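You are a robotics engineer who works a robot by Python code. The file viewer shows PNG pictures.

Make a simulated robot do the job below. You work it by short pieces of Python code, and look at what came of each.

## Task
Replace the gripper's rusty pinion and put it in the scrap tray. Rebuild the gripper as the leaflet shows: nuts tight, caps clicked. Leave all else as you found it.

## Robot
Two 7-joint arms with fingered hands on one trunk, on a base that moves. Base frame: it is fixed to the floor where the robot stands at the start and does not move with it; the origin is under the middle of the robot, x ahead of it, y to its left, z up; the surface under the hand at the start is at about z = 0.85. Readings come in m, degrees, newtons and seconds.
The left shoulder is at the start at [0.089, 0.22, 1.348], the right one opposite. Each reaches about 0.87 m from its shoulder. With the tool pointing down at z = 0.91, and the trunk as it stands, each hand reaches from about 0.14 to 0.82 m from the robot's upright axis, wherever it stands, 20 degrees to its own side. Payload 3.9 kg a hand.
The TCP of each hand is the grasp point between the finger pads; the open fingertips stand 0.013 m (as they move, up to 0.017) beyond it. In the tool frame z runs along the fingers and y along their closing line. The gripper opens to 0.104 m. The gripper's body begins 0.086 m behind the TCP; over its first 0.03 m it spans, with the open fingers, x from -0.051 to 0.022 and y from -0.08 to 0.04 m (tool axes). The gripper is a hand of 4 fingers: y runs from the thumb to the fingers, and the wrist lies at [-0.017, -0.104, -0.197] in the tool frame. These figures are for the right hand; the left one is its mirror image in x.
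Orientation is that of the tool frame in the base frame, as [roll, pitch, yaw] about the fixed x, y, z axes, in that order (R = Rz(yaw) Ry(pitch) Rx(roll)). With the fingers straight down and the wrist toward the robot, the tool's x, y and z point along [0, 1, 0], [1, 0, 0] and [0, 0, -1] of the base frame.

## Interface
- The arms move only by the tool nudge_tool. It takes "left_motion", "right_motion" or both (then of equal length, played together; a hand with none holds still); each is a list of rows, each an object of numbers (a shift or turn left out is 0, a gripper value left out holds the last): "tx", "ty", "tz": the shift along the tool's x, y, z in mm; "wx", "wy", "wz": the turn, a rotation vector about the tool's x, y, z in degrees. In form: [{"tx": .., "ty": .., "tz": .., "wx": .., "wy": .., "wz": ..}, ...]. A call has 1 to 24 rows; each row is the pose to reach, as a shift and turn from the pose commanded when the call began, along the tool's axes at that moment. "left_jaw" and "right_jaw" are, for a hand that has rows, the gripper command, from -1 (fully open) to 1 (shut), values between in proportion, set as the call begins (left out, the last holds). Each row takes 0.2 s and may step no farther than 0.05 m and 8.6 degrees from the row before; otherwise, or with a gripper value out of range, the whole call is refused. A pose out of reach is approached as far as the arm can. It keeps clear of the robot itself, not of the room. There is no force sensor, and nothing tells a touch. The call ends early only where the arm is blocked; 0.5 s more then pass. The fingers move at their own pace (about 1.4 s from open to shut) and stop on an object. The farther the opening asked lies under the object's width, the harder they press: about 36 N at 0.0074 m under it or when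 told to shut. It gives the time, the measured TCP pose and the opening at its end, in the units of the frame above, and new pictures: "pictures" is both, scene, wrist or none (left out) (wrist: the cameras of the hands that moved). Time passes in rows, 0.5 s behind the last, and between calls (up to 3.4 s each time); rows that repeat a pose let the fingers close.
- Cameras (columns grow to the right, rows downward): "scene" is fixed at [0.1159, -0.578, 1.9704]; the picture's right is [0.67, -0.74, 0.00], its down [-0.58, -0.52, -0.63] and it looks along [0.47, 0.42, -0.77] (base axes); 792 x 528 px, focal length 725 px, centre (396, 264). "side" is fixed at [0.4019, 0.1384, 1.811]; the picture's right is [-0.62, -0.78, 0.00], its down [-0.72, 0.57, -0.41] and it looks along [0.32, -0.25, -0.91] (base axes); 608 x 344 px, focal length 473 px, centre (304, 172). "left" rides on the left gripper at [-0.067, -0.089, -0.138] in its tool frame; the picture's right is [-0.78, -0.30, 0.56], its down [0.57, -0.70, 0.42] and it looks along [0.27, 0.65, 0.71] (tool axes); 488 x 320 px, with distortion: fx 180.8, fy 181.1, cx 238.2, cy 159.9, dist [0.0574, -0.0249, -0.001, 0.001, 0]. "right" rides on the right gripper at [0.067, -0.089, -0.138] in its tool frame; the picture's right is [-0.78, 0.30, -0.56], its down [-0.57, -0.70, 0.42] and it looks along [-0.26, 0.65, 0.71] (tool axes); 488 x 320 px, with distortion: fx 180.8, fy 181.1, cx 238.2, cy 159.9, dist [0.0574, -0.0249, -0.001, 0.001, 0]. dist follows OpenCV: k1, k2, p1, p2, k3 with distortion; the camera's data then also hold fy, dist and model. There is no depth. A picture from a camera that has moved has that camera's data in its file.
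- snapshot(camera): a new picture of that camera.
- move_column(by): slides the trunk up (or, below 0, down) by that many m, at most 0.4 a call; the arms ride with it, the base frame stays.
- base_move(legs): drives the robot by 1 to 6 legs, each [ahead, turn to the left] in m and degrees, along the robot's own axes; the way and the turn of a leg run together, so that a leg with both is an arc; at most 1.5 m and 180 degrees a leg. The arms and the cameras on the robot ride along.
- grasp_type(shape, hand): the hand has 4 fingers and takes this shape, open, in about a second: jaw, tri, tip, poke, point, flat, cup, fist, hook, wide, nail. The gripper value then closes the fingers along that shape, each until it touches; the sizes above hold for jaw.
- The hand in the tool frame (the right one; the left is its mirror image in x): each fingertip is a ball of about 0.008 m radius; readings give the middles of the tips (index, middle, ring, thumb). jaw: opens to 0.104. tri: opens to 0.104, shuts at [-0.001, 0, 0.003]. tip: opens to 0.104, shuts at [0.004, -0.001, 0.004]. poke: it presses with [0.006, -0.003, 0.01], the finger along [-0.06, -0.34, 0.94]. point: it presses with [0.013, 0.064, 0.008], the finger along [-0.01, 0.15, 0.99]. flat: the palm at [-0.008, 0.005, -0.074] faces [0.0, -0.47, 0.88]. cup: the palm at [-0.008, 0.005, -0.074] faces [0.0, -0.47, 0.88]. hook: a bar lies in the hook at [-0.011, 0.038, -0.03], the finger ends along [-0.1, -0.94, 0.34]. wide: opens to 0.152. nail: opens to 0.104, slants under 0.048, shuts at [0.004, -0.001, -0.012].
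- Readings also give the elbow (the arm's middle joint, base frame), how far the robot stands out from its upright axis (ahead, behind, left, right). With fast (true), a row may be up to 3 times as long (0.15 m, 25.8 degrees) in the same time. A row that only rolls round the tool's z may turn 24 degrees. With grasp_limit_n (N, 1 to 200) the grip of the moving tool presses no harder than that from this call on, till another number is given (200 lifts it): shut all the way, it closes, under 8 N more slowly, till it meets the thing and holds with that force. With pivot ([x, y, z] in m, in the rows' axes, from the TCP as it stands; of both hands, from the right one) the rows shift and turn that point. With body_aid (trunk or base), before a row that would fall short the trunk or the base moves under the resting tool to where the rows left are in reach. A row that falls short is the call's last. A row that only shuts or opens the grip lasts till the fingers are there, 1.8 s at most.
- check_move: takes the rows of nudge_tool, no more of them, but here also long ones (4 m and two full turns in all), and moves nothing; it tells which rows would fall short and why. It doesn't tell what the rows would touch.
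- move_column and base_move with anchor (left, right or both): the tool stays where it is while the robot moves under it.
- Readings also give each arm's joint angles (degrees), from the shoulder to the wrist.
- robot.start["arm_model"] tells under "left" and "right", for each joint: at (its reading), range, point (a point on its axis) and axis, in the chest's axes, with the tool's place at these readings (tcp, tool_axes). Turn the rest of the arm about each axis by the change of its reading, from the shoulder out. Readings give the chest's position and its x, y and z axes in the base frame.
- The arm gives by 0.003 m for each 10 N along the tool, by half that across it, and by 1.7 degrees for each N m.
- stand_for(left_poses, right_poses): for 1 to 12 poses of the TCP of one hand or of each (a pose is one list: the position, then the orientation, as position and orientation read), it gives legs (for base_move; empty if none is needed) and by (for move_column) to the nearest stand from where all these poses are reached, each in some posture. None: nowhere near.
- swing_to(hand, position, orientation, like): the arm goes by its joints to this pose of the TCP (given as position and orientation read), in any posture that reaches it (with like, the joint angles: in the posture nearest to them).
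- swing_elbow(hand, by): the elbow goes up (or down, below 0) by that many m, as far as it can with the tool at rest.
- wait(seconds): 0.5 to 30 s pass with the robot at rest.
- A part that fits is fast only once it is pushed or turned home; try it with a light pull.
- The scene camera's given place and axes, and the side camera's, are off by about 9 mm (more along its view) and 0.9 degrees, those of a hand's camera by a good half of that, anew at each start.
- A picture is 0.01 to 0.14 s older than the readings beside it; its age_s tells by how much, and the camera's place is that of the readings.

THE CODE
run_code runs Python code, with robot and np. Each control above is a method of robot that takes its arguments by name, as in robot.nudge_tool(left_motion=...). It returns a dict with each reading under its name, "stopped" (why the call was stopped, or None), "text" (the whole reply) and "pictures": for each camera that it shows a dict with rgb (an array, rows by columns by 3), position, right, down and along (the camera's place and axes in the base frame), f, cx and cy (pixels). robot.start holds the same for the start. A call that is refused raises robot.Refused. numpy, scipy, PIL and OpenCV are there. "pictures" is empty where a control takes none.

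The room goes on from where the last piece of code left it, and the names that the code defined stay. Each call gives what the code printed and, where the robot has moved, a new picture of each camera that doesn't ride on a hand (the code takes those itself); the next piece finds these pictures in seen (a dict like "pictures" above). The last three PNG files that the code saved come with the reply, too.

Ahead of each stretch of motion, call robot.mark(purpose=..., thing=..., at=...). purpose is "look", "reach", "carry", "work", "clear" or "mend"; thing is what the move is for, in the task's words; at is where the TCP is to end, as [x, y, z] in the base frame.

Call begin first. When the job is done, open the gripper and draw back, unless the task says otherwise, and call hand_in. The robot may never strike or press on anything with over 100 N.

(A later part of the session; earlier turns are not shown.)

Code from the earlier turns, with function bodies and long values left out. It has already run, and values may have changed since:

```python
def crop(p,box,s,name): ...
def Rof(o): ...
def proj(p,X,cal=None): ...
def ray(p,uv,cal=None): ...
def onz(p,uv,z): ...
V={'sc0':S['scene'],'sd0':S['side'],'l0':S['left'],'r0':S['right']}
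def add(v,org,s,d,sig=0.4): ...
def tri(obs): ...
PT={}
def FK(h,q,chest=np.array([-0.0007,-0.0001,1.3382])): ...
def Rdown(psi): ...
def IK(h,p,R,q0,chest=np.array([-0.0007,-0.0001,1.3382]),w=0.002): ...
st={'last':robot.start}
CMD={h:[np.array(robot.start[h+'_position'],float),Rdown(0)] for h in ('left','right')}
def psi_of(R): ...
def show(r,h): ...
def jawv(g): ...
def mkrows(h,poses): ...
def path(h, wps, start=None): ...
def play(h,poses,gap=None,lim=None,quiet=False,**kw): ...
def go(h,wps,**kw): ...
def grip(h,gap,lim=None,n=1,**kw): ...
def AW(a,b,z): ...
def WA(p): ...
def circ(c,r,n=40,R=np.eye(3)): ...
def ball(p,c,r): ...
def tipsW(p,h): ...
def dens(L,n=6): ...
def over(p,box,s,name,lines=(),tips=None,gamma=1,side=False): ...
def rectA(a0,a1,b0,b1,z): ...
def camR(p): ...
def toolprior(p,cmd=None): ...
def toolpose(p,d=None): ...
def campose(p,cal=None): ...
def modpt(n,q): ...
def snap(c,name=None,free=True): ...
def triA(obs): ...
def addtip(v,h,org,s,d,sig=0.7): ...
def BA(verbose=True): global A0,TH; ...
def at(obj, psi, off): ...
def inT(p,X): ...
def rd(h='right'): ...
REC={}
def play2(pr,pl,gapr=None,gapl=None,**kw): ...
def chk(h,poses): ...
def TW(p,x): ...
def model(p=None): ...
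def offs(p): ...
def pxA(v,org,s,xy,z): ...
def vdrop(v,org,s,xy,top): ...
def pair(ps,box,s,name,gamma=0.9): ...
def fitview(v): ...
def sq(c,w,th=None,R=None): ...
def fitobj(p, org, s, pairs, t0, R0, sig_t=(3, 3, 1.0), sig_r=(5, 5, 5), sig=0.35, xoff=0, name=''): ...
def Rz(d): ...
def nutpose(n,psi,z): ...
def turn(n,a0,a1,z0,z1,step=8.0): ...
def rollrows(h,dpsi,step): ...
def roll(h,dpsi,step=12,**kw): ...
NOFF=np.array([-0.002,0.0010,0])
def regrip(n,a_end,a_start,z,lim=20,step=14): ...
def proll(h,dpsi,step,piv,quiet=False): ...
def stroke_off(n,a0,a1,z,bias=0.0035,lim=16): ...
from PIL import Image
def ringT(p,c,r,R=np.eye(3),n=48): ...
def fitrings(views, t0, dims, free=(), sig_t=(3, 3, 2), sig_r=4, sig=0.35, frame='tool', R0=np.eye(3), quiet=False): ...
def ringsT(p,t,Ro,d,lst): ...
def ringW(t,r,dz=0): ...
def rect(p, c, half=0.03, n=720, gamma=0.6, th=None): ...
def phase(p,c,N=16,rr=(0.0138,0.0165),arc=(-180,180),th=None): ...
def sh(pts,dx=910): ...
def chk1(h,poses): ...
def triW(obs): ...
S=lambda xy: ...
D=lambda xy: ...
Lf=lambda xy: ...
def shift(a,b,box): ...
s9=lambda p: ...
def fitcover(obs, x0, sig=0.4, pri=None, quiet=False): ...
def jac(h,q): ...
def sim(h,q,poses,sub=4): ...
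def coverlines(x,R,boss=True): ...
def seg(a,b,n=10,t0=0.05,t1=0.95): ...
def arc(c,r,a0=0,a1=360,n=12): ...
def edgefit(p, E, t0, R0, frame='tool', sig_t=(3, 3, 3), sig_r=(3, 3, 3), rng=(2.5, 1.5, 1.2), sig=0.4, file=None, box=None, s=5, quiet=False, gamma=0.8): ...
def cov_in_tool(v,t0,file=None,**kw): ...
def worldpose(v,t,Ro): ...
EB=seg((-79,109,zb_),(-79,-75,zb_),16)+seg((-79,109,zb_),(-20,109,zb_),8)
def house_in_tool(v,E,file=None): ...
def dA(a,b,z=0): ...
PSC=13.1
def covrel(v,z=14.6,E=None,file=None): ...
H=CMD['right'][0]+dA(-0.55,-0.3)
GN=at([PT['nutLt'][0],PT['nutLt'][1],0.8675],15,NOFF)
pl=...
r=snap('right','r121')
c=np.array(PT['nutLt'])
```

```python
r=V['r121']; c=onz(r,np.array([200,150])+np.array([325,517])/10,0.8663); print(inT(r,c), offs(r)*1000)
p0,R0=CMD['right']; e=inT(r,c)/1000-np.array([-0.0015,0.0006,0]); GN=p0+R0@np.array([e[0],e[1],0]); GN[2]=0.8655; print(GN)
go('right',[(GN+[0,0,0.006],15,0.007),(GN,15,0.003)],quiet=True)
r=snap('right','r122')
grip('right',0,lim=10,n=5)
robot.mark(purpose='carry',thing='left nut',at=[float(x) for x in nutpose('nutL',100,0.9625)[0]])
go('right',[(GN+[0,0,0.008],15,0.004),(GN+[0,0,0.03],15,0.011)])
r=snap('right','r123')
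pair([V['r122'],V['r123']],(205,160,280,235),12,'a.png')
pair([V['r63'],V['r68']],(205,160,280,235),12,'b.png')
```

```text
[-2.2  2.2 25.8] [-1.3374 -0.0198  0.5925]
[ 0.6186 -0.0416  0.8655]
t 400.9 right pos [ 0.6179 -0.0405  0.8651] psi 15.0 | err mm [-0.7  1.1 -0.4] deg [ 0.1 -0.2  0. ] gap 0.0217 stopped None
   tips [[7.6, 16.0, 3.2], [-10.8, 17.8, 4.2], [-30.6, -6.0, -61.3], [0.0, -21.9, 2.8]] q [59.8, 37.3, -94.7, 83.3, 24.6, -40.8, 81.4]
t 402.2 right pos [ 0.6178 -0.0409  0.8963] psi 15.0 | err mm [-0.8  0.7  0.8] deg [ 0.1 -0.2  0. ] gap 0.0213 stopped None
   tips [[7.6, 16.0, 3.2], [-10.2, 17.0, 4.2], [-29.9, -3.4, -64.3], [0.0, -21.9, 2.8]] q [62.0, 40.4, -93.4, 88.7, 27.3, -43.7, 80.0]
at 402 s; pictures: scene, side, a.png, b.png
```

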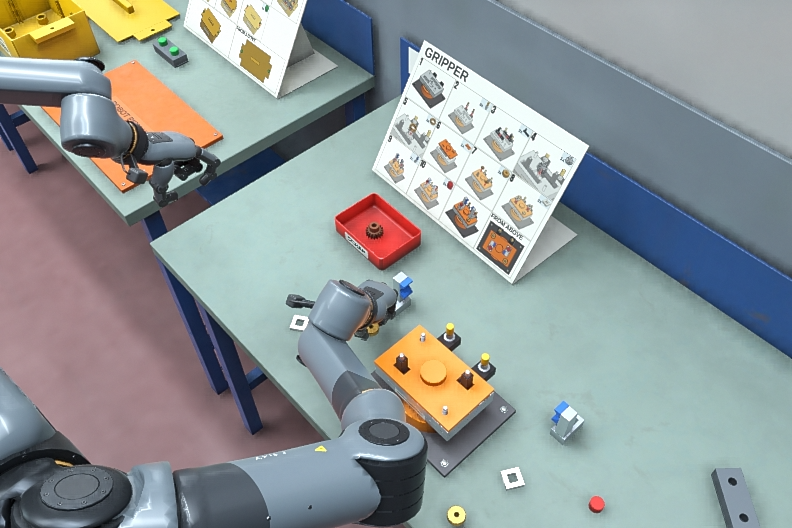

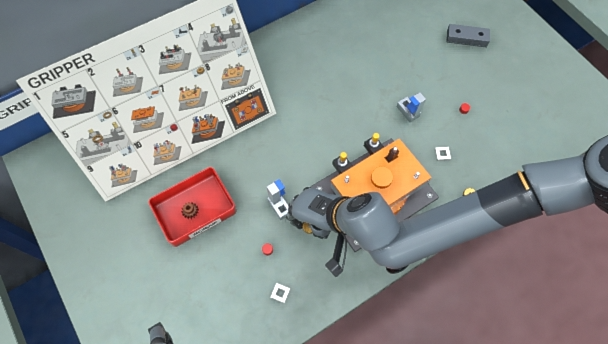

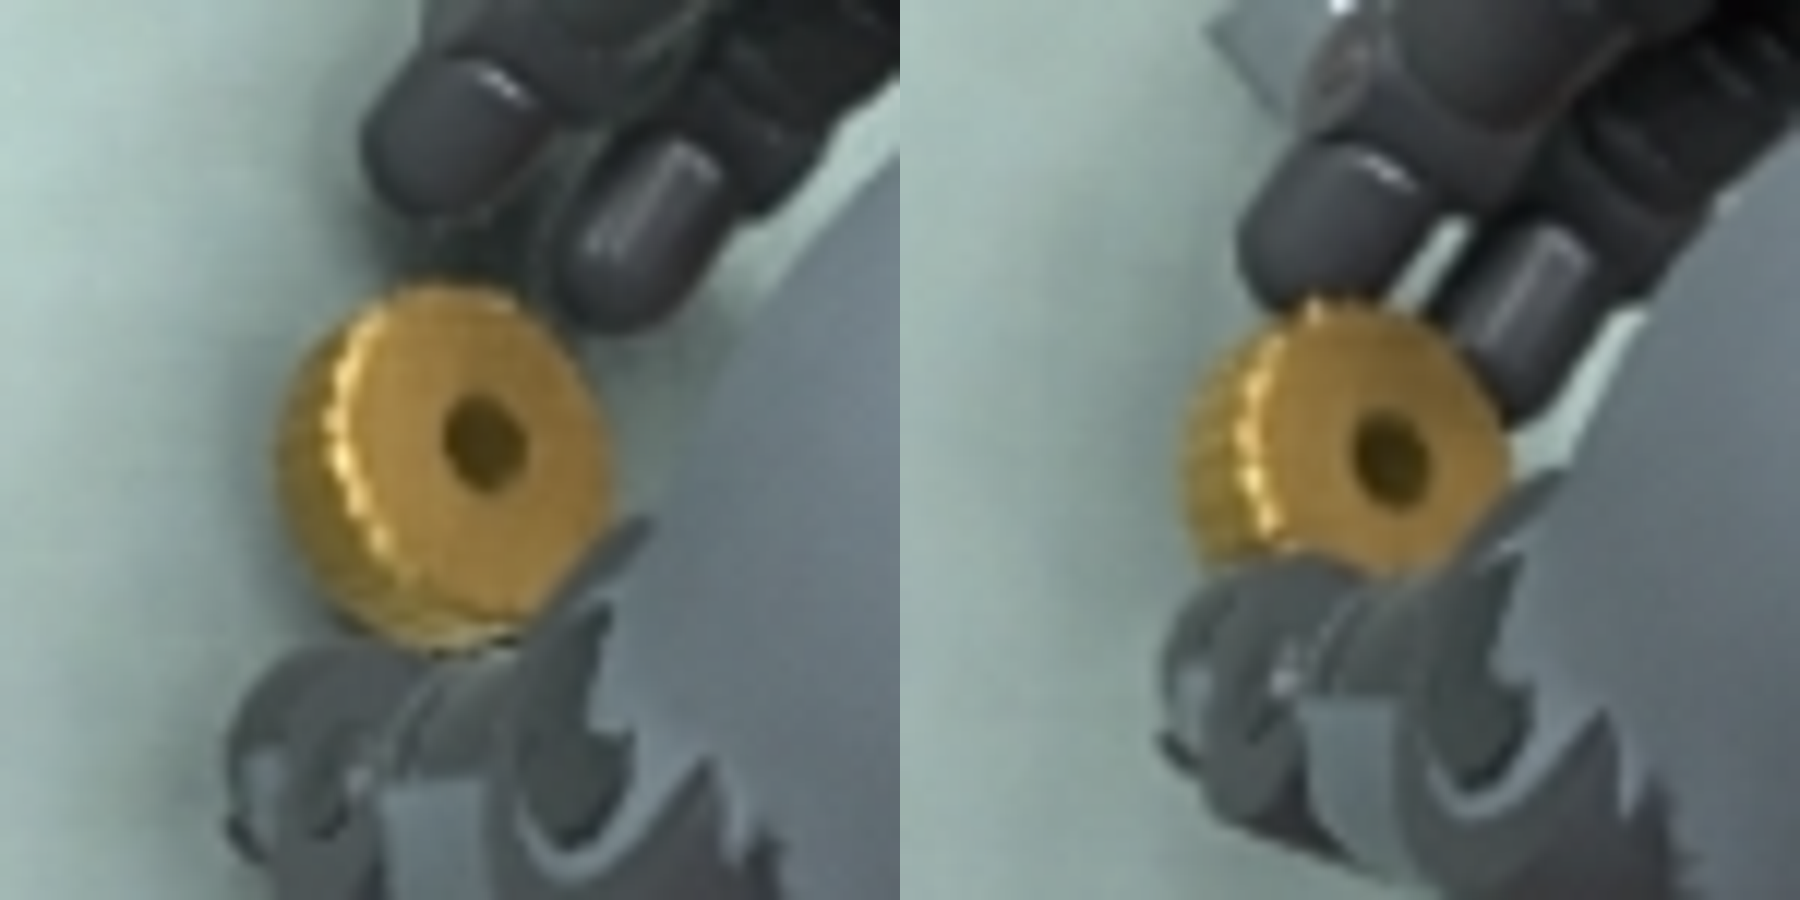

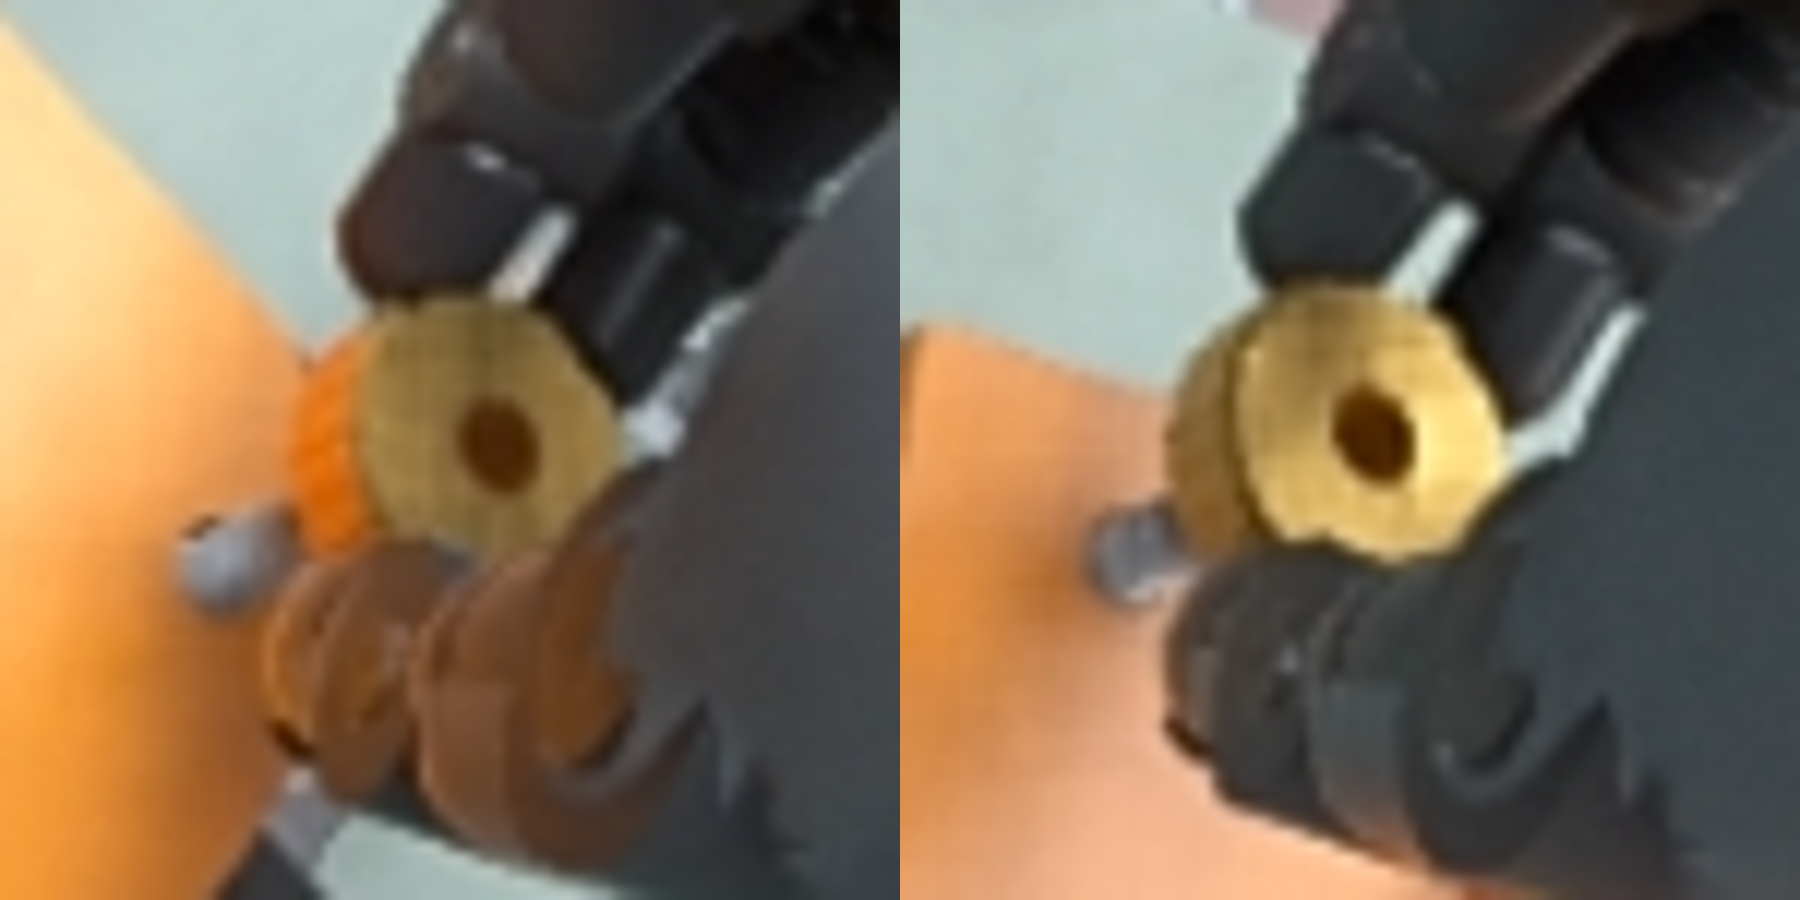

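```python
o=(205,160); ND=dict(ro=14,ri=4.0,h=10)
cs=[('ro','0',[(450,283),(375,315),(330,410),(360,530),(420,600),(540,320),(595,400),(613,490)]),('ri','0',[(475,396),(444,440),(492,494),(527,455)]),('ro','h',[(275,460),(295,370),(310,570),(380,640)])]
tn0,_,ND=fitrings([(V['r122'],o,12,cs)],[-1.5,0.6,-0.6],ND,free=dict(ro=0.5,ri=0.4,h=1.5),sig_t=(2,2,0.5),sig_r=0.01)
cs=[('ro','0',s9([(1350,298),(1280,330),(1240,430),(1265,530),(1440,335),(1495,415),(1512,480)])),('ri','0',s9([(1382,410),(1352,455),(1400,512),(1433,470)])),('ro','h',s9([(1178,470),(1195,385),(1205,565),(1245,330)]))]
tn,Rn,_=fitrings([(V['r123'],o,12,cs)],tn0,ND,sig_t=(2,2,0.5),sig_r=3); print('bottom',tn+Rn@[0,0,16.5])
def npose(n,psi,z,off): 
    g=at(PT[n],psi,off); g[2]=z; return g,Rdown(psi)
off=np.array([tn[0],tn[1],0])/1000
for top in (100,115,130):
    g,R=npose('nutL',top,0.978,off)
    pl=path('right',[([0.62,-0.05,0.96],25,0.03),([0.626,-0.09,1.0],55,0.03),(g+[0,0,0.015],top-10,0.02),(g,top,0.005)])
    print(top,len(pl),chk1('right',pl))
Q=sim('right',st['last']['right_joint angles'],pl+[npose('nutL',a,0.96,off) for a in range(130,-121,-10)]); print(np.round(Q[::2]))
```

```text
t [-1.46 -1.27 -0.54] tilt [-0.  0.] {'ro': 14.15, 'ri': 4.06, 'h': 9.21} sd [0.3 0.3 0.5 0.  0.  0.1 0.2 0.5] rms px 0.28
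t [-2.32 -2.05 -0.52] tilt [0.5 3.5] {'ro': 14.15, 'ri': 4.06, 'h': 9.21} sd [0.3 0.3 0.5 1.3 1.2] rms px 0.32
bottom [-1.3013 -2.1831 15.9474]
100 15 every row is in reach
115 17 every row is in reach
130 18 every row is in reach
[[  64.   43.  -94.   92.   31.  -42.   76.]
 [  70.   49.  -94.   98.   39.  -39.   67.]
 [  78.   54. -100.   99.   57.  -27.   44.]
 [  85.   56. -103.   96.   94.  -23.   -0.]
 [  77.   54.  -88.   86.  115.  -38.  -39.]
 [  73.   50.  -80.   75.  123.  -54.  -63.]
 [  72.   43.  -76.   61.  125.  -70.  -82.]
 [  74.   35.  -74.   45.  124.  -85. -101.]
 [  75.   28.  -73.   35.  122.  -91. -110.]
 [  61.   24.  -42.   44.   90.  -99. -106.]
 [  56.   28.  -38.   51.   90.  -89.  -89.]
 [  47.   34.  -36.   68.   86.  -78.  -66.]
 [  39.   38.  -35.   81.   76.  -67.  -42.]
 [  34.   39.  -35.   90.   60.  -60.  -15.]
 [  29.   37.  -35.   95.   40.  -60.   11.]
 [  27.   31.  -35.   95.   21.  -66.   34.]
 [  27.   25.  -36.   93.    7.  -76.   53.]
 [  29.   19.  -36.   87.   -3.  -86.   70.]
 [  33.   12.  -34.   79.   -9.  -96.   85.]
 [  38.    6.  -31.   67.  -11. -105.  100.]
 [  46.    0.  -26.   54.  -10. -111.  116.]
 [  56.   -4.  -19.   36.   -6. -113.  134.]]
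at 402 s; pictures: scene, side
```

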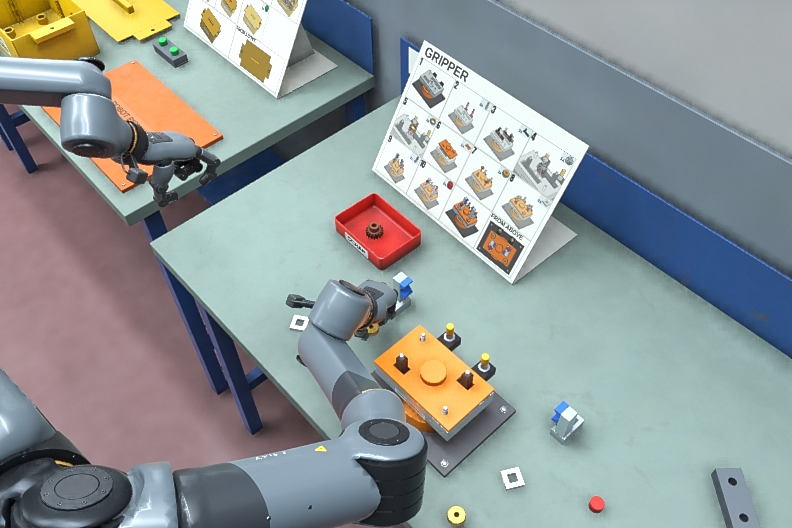

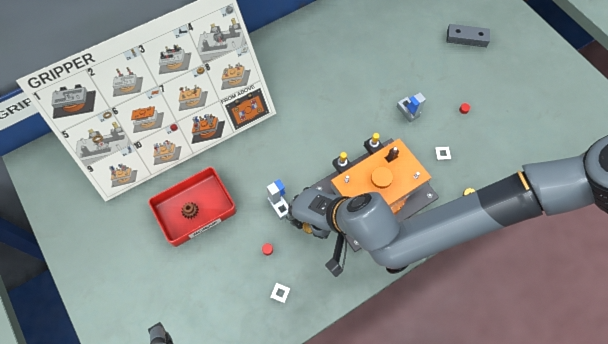

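```python
off=np.array([-0.0019,-0.0019,0])
g,R=npose('nutL',100,0.9785,off)
pl=path('right',[([0.62,-0.048,0.955],25,0.03),([0.626,-0.085,0.998],52,0.03),(g+[-0.001,0.006,0.016],88,0.02),(g,100,0.005)])
print(len(pl),chk1('right',pl))
play('right',pl)
r=snap('right','r124')
Image.fromarray(r['rgb']).resize((1952,1280),Image.LANCZOS).save('a.png')
over(r,(205,160,280,235),12,'b.png',[circ(PT['nutL'],0.004),circ(PT['nutL']-[0,0,0.0166],0.004)]+ringsT(r,tn,Rn,ND,[('ro','0'),('ri','0'),('ro','h')]),side=True)
```

```text
15 every row is in reach
t 405.7 right pos [ 0.6314 -0.1474  0.9793] psi 100.3 | err mm [-0.1  1.   0.8] deg [ 0.1 -0.3  0.3] gap 0.0214 stopped None
   tips [[7.9, 15.9, 2.8], [-10.2, 17.0, 4.2], [-29.9, -3.4, -64.3], [0.0, -21.9, 2.8]] q [70.9, 44.5, -76.4, 61.7, 125.4, -67.0, -81.7]
at 406 s; pictures: scene, side, a.png, b.png
```

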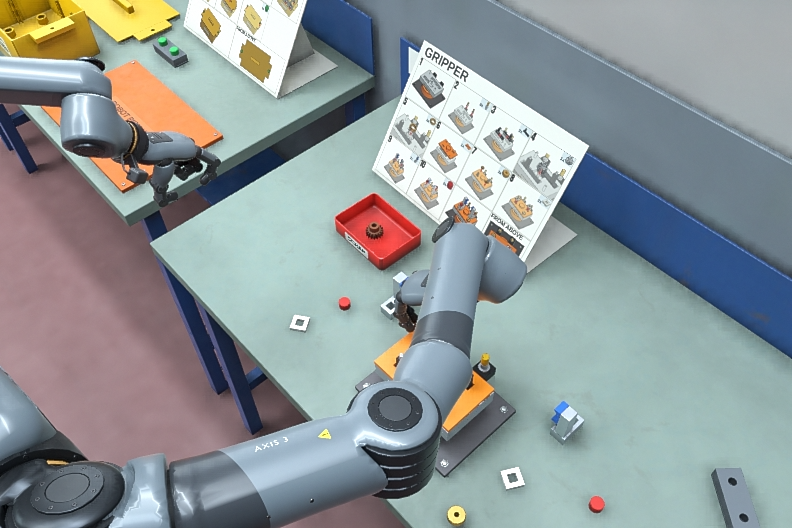

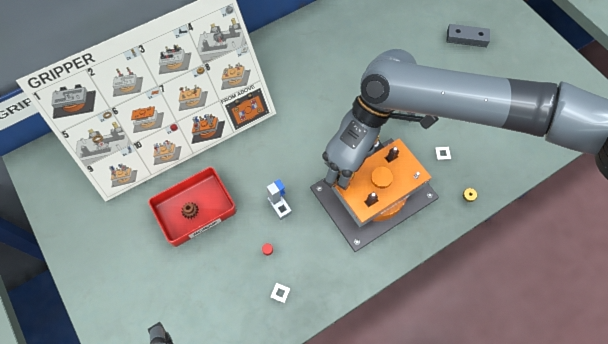

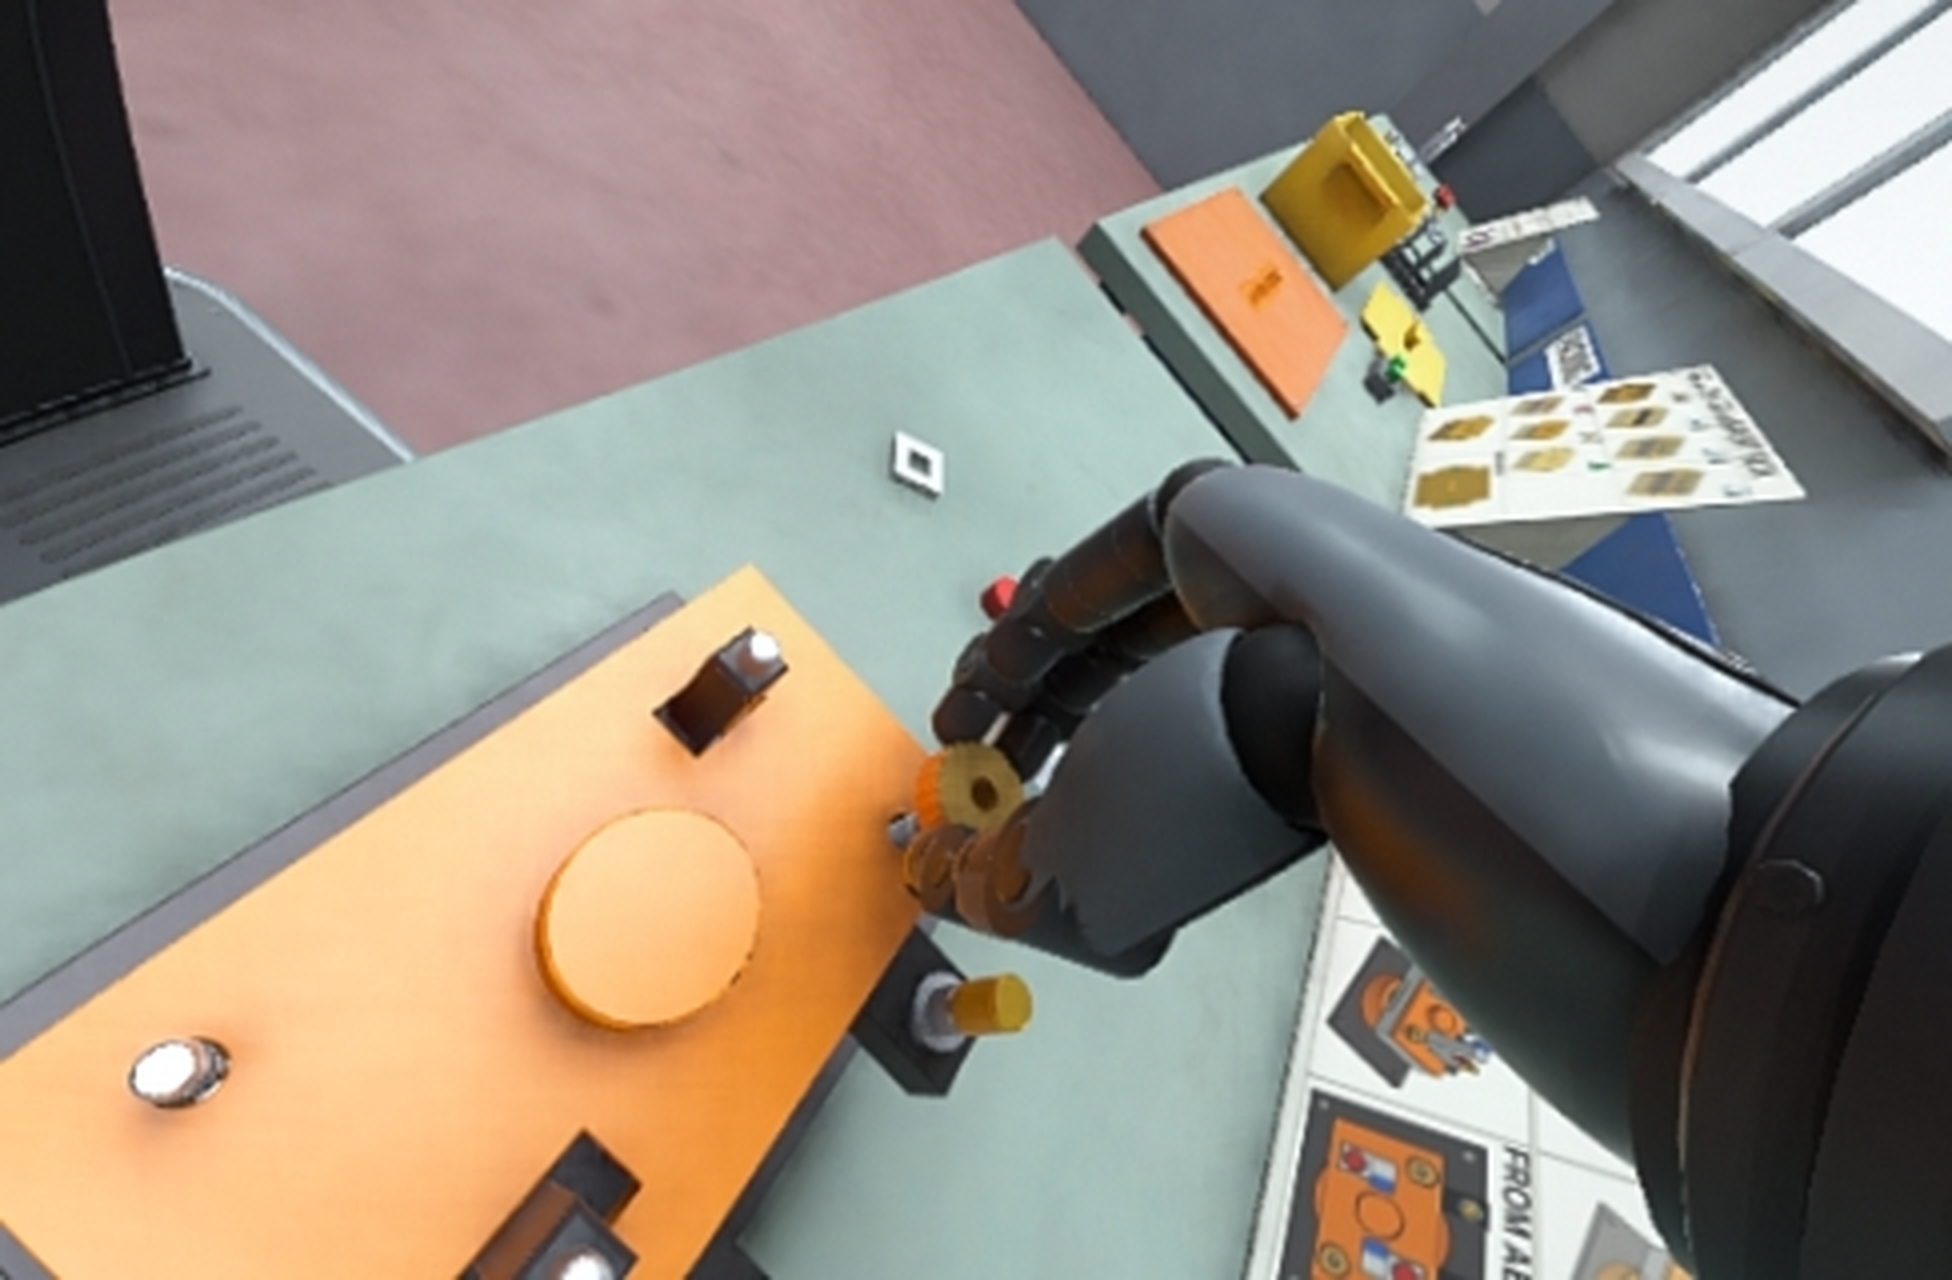

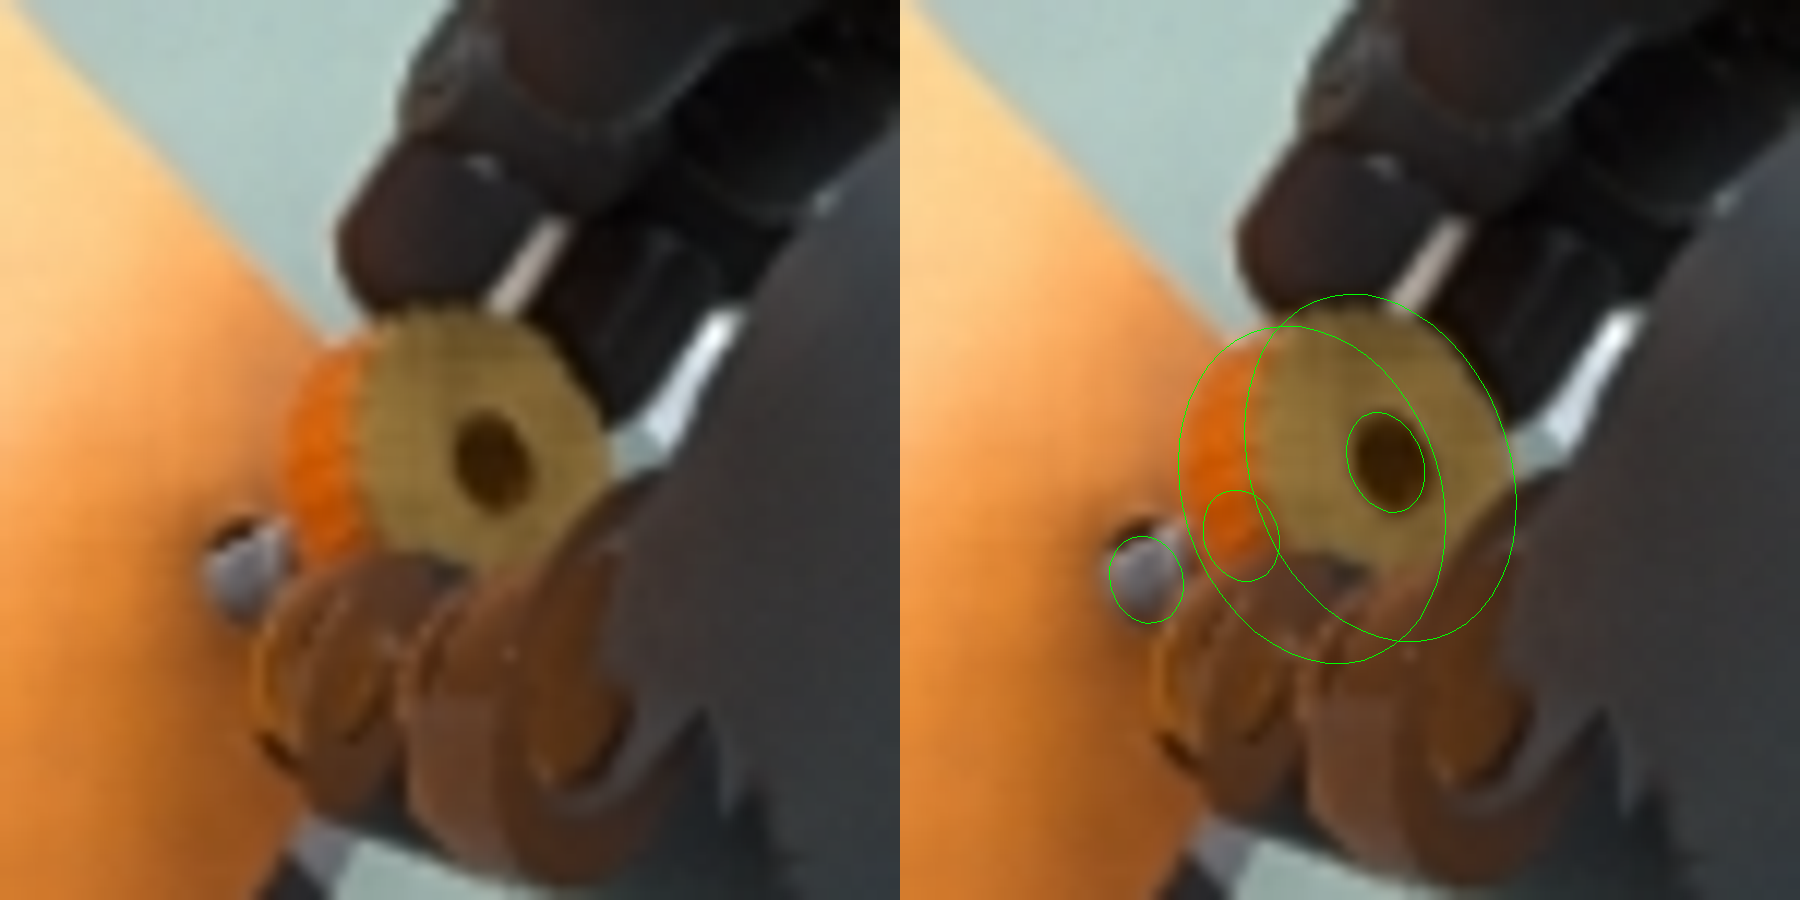

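```python
r=V['r124']
add('r124',(0,0),4,dict(bNL=(673,591),nutR=(163,1073),sL=(1012,1002)),0.5)
add('r124',(0,0),4,dict(cNL=(751,564)),0.8)
fitview('r124'); print('offs',offs(r)*1000,'stud top',inT(r,PT['nutL']))
cs=[('ro','0',[(450,303),(385,325),(355,420),(375,530),(540,335),(590,400),(613,480)]),('ri','0',[(482,412),(452,455),(500,514),(534,470)]),('ro','h',[(283,470),(298,385),(305,555),(335,345)])]
tn,Rn,_=fitrings([(r,o,12,cs)],[-1.9,-1.9,-0.5],ND,sig_t=(2,2,0.5),sig_r=3); print('bottom',tn+Rn@[0,0,16.5])
cs=[('r','0',[(205,565),(225,608),(255,615),(222,535)])]
ts,_,_=fitrings([(r,o,12,cs)],inT(r,PT['nutL']-[0,0,0.0166]),dict(r=4.0),sig_t=(1,1,0.3),sig_r=0.01)
r63=V['r63']; print('r63 stud',inT(r63,PT['nutL']),psi_of(r63['right_'][1]))
cs=[('ro','0',[(450,292),(385,305),(355,400),(385,530),(545,320),(595,400),(625,470)]),('ri','0',[(488,395),(458,435),(510,494),(542,455)]),('ro','h',[(287,450),(300,375),(310,545)])]
t,R_,_=fitrings([(r63,o,12,cs)],[-2,0,-0.5],ND,sig_t=(2,2,1),sig_r=3); print('bottom',t+R_@[0,0,16.5])
print('pinL',pxA('r124',(0,0),4,(762,647),0.978))
```

```text
r124 d [-0.6  0.4  0.1] [-0.01  0.   -0.05] rms 0.59
offs [-1.2507  1.0528  0.4921] stud top [-2.9 -3.2 21.3]
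t [-2.77 -1.9  -0.5 ] tilt [2.7 4. ] {'ro': 14.15, 'ri': 4.06, 'h': 9.21} sd [0.3 0.3 0.5 1.3 1.2] rms px 0.23
bottom [-1.6235 -2.6649 15.9456]
t [-1.74 -2.28 37.9 ] tilt [ 0. -0.] {'r': 4.0} sd [0.3 0.3 0.3 0.  0. ] rms px 0.07
r63 stud [-2.1  1.4 29.5] 100.0
t [-2.49 -0.52 -0.73] tilt [3.7 1.3] {'ro': 14.15, 'ri': 4.06, 'h': 9.21} sd [0.4 0.6 0.8 1.4 1.4] rms px 0.39
bottom [-2.1291 -1.5895 15.7301]
pinL [-27.7  44.6 978. ]
at 406 s; pictures: none, as the robot has not moved
```

```python
p0,R0=CMD['right']; G=p0+R0@np.array([-0.0003,0.0,0])
robot.mark(purpose='work',thing='left nut',at=[float(G[0]),float(G[1]),0.957])
go('right',[([G[0],G[1],0.9745],100,0.002),([G[0],G[1],0.9675],100,0.0013)])
r=snap('right','r125')
pair([V['r124'],V['r125']],(205,160,280,235),12,'a.png')
```

```text
t 407.7 right pos [ 0.6316 -0.1464  0.973 ] psi 100.0 | err mm [-0.2  1.9  5.5] deg [ 0.1 -0.5 -0. ] gap 0.0211 stopped None
   tips [[7.8, 17.0, 4.0], [-10.2, 17.0, 4.2], [-29.9, -3.4, -64.3], [0.4, -19.9, 3.2]] q [70.3, 43.5, -76.1, 60.3, 125.0, -66.8, -82.3]
at 408 s; pictures: scene, side, a.png
```

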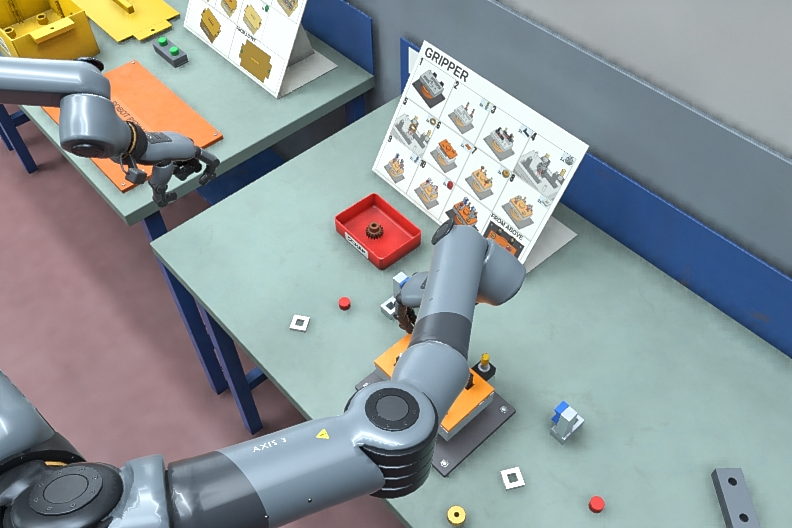

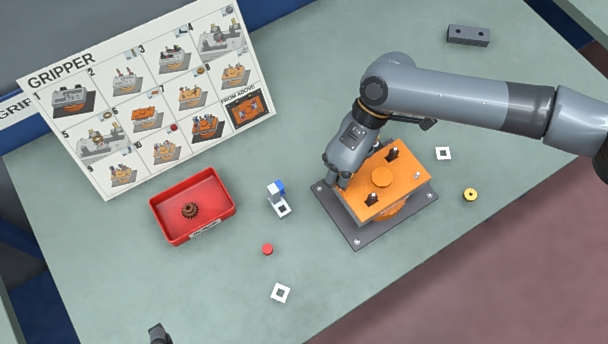

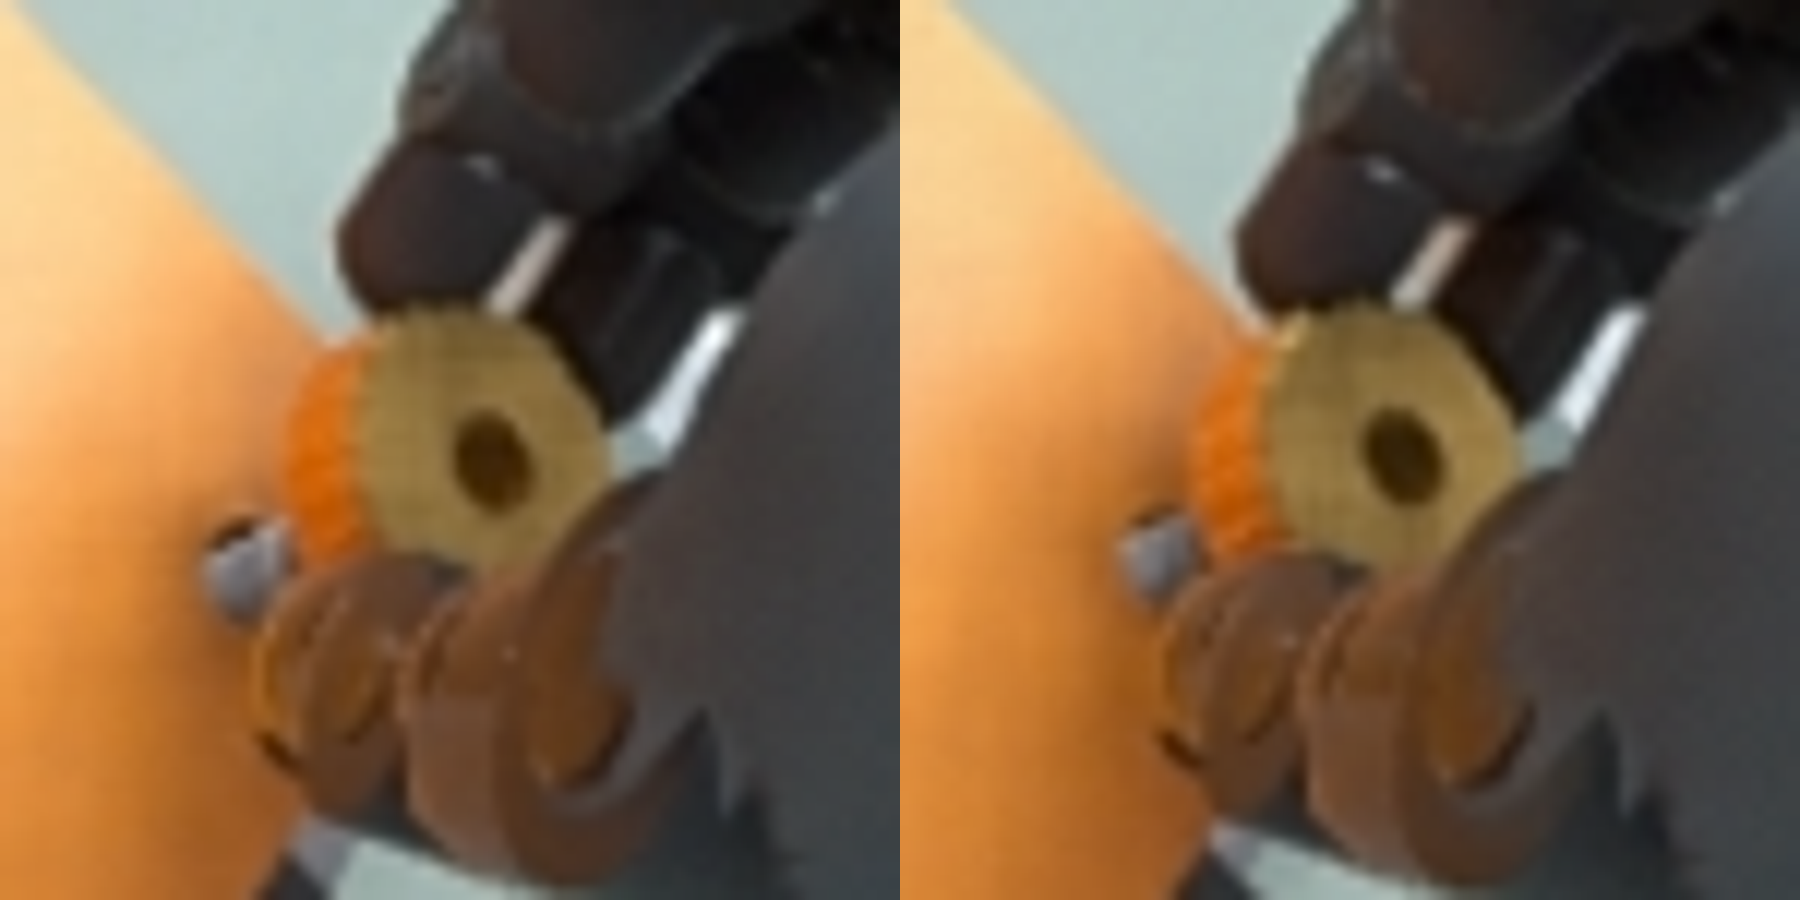

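```python
r=V['r125']
crop(r,(212,178,266,222),30,'a.png')
Image.fromarray(r['rgb']).resize((1952,1280),Image.LANCZOS).save('b.png')
```

```text
at 408 s; pictures: a.png, b.png
```

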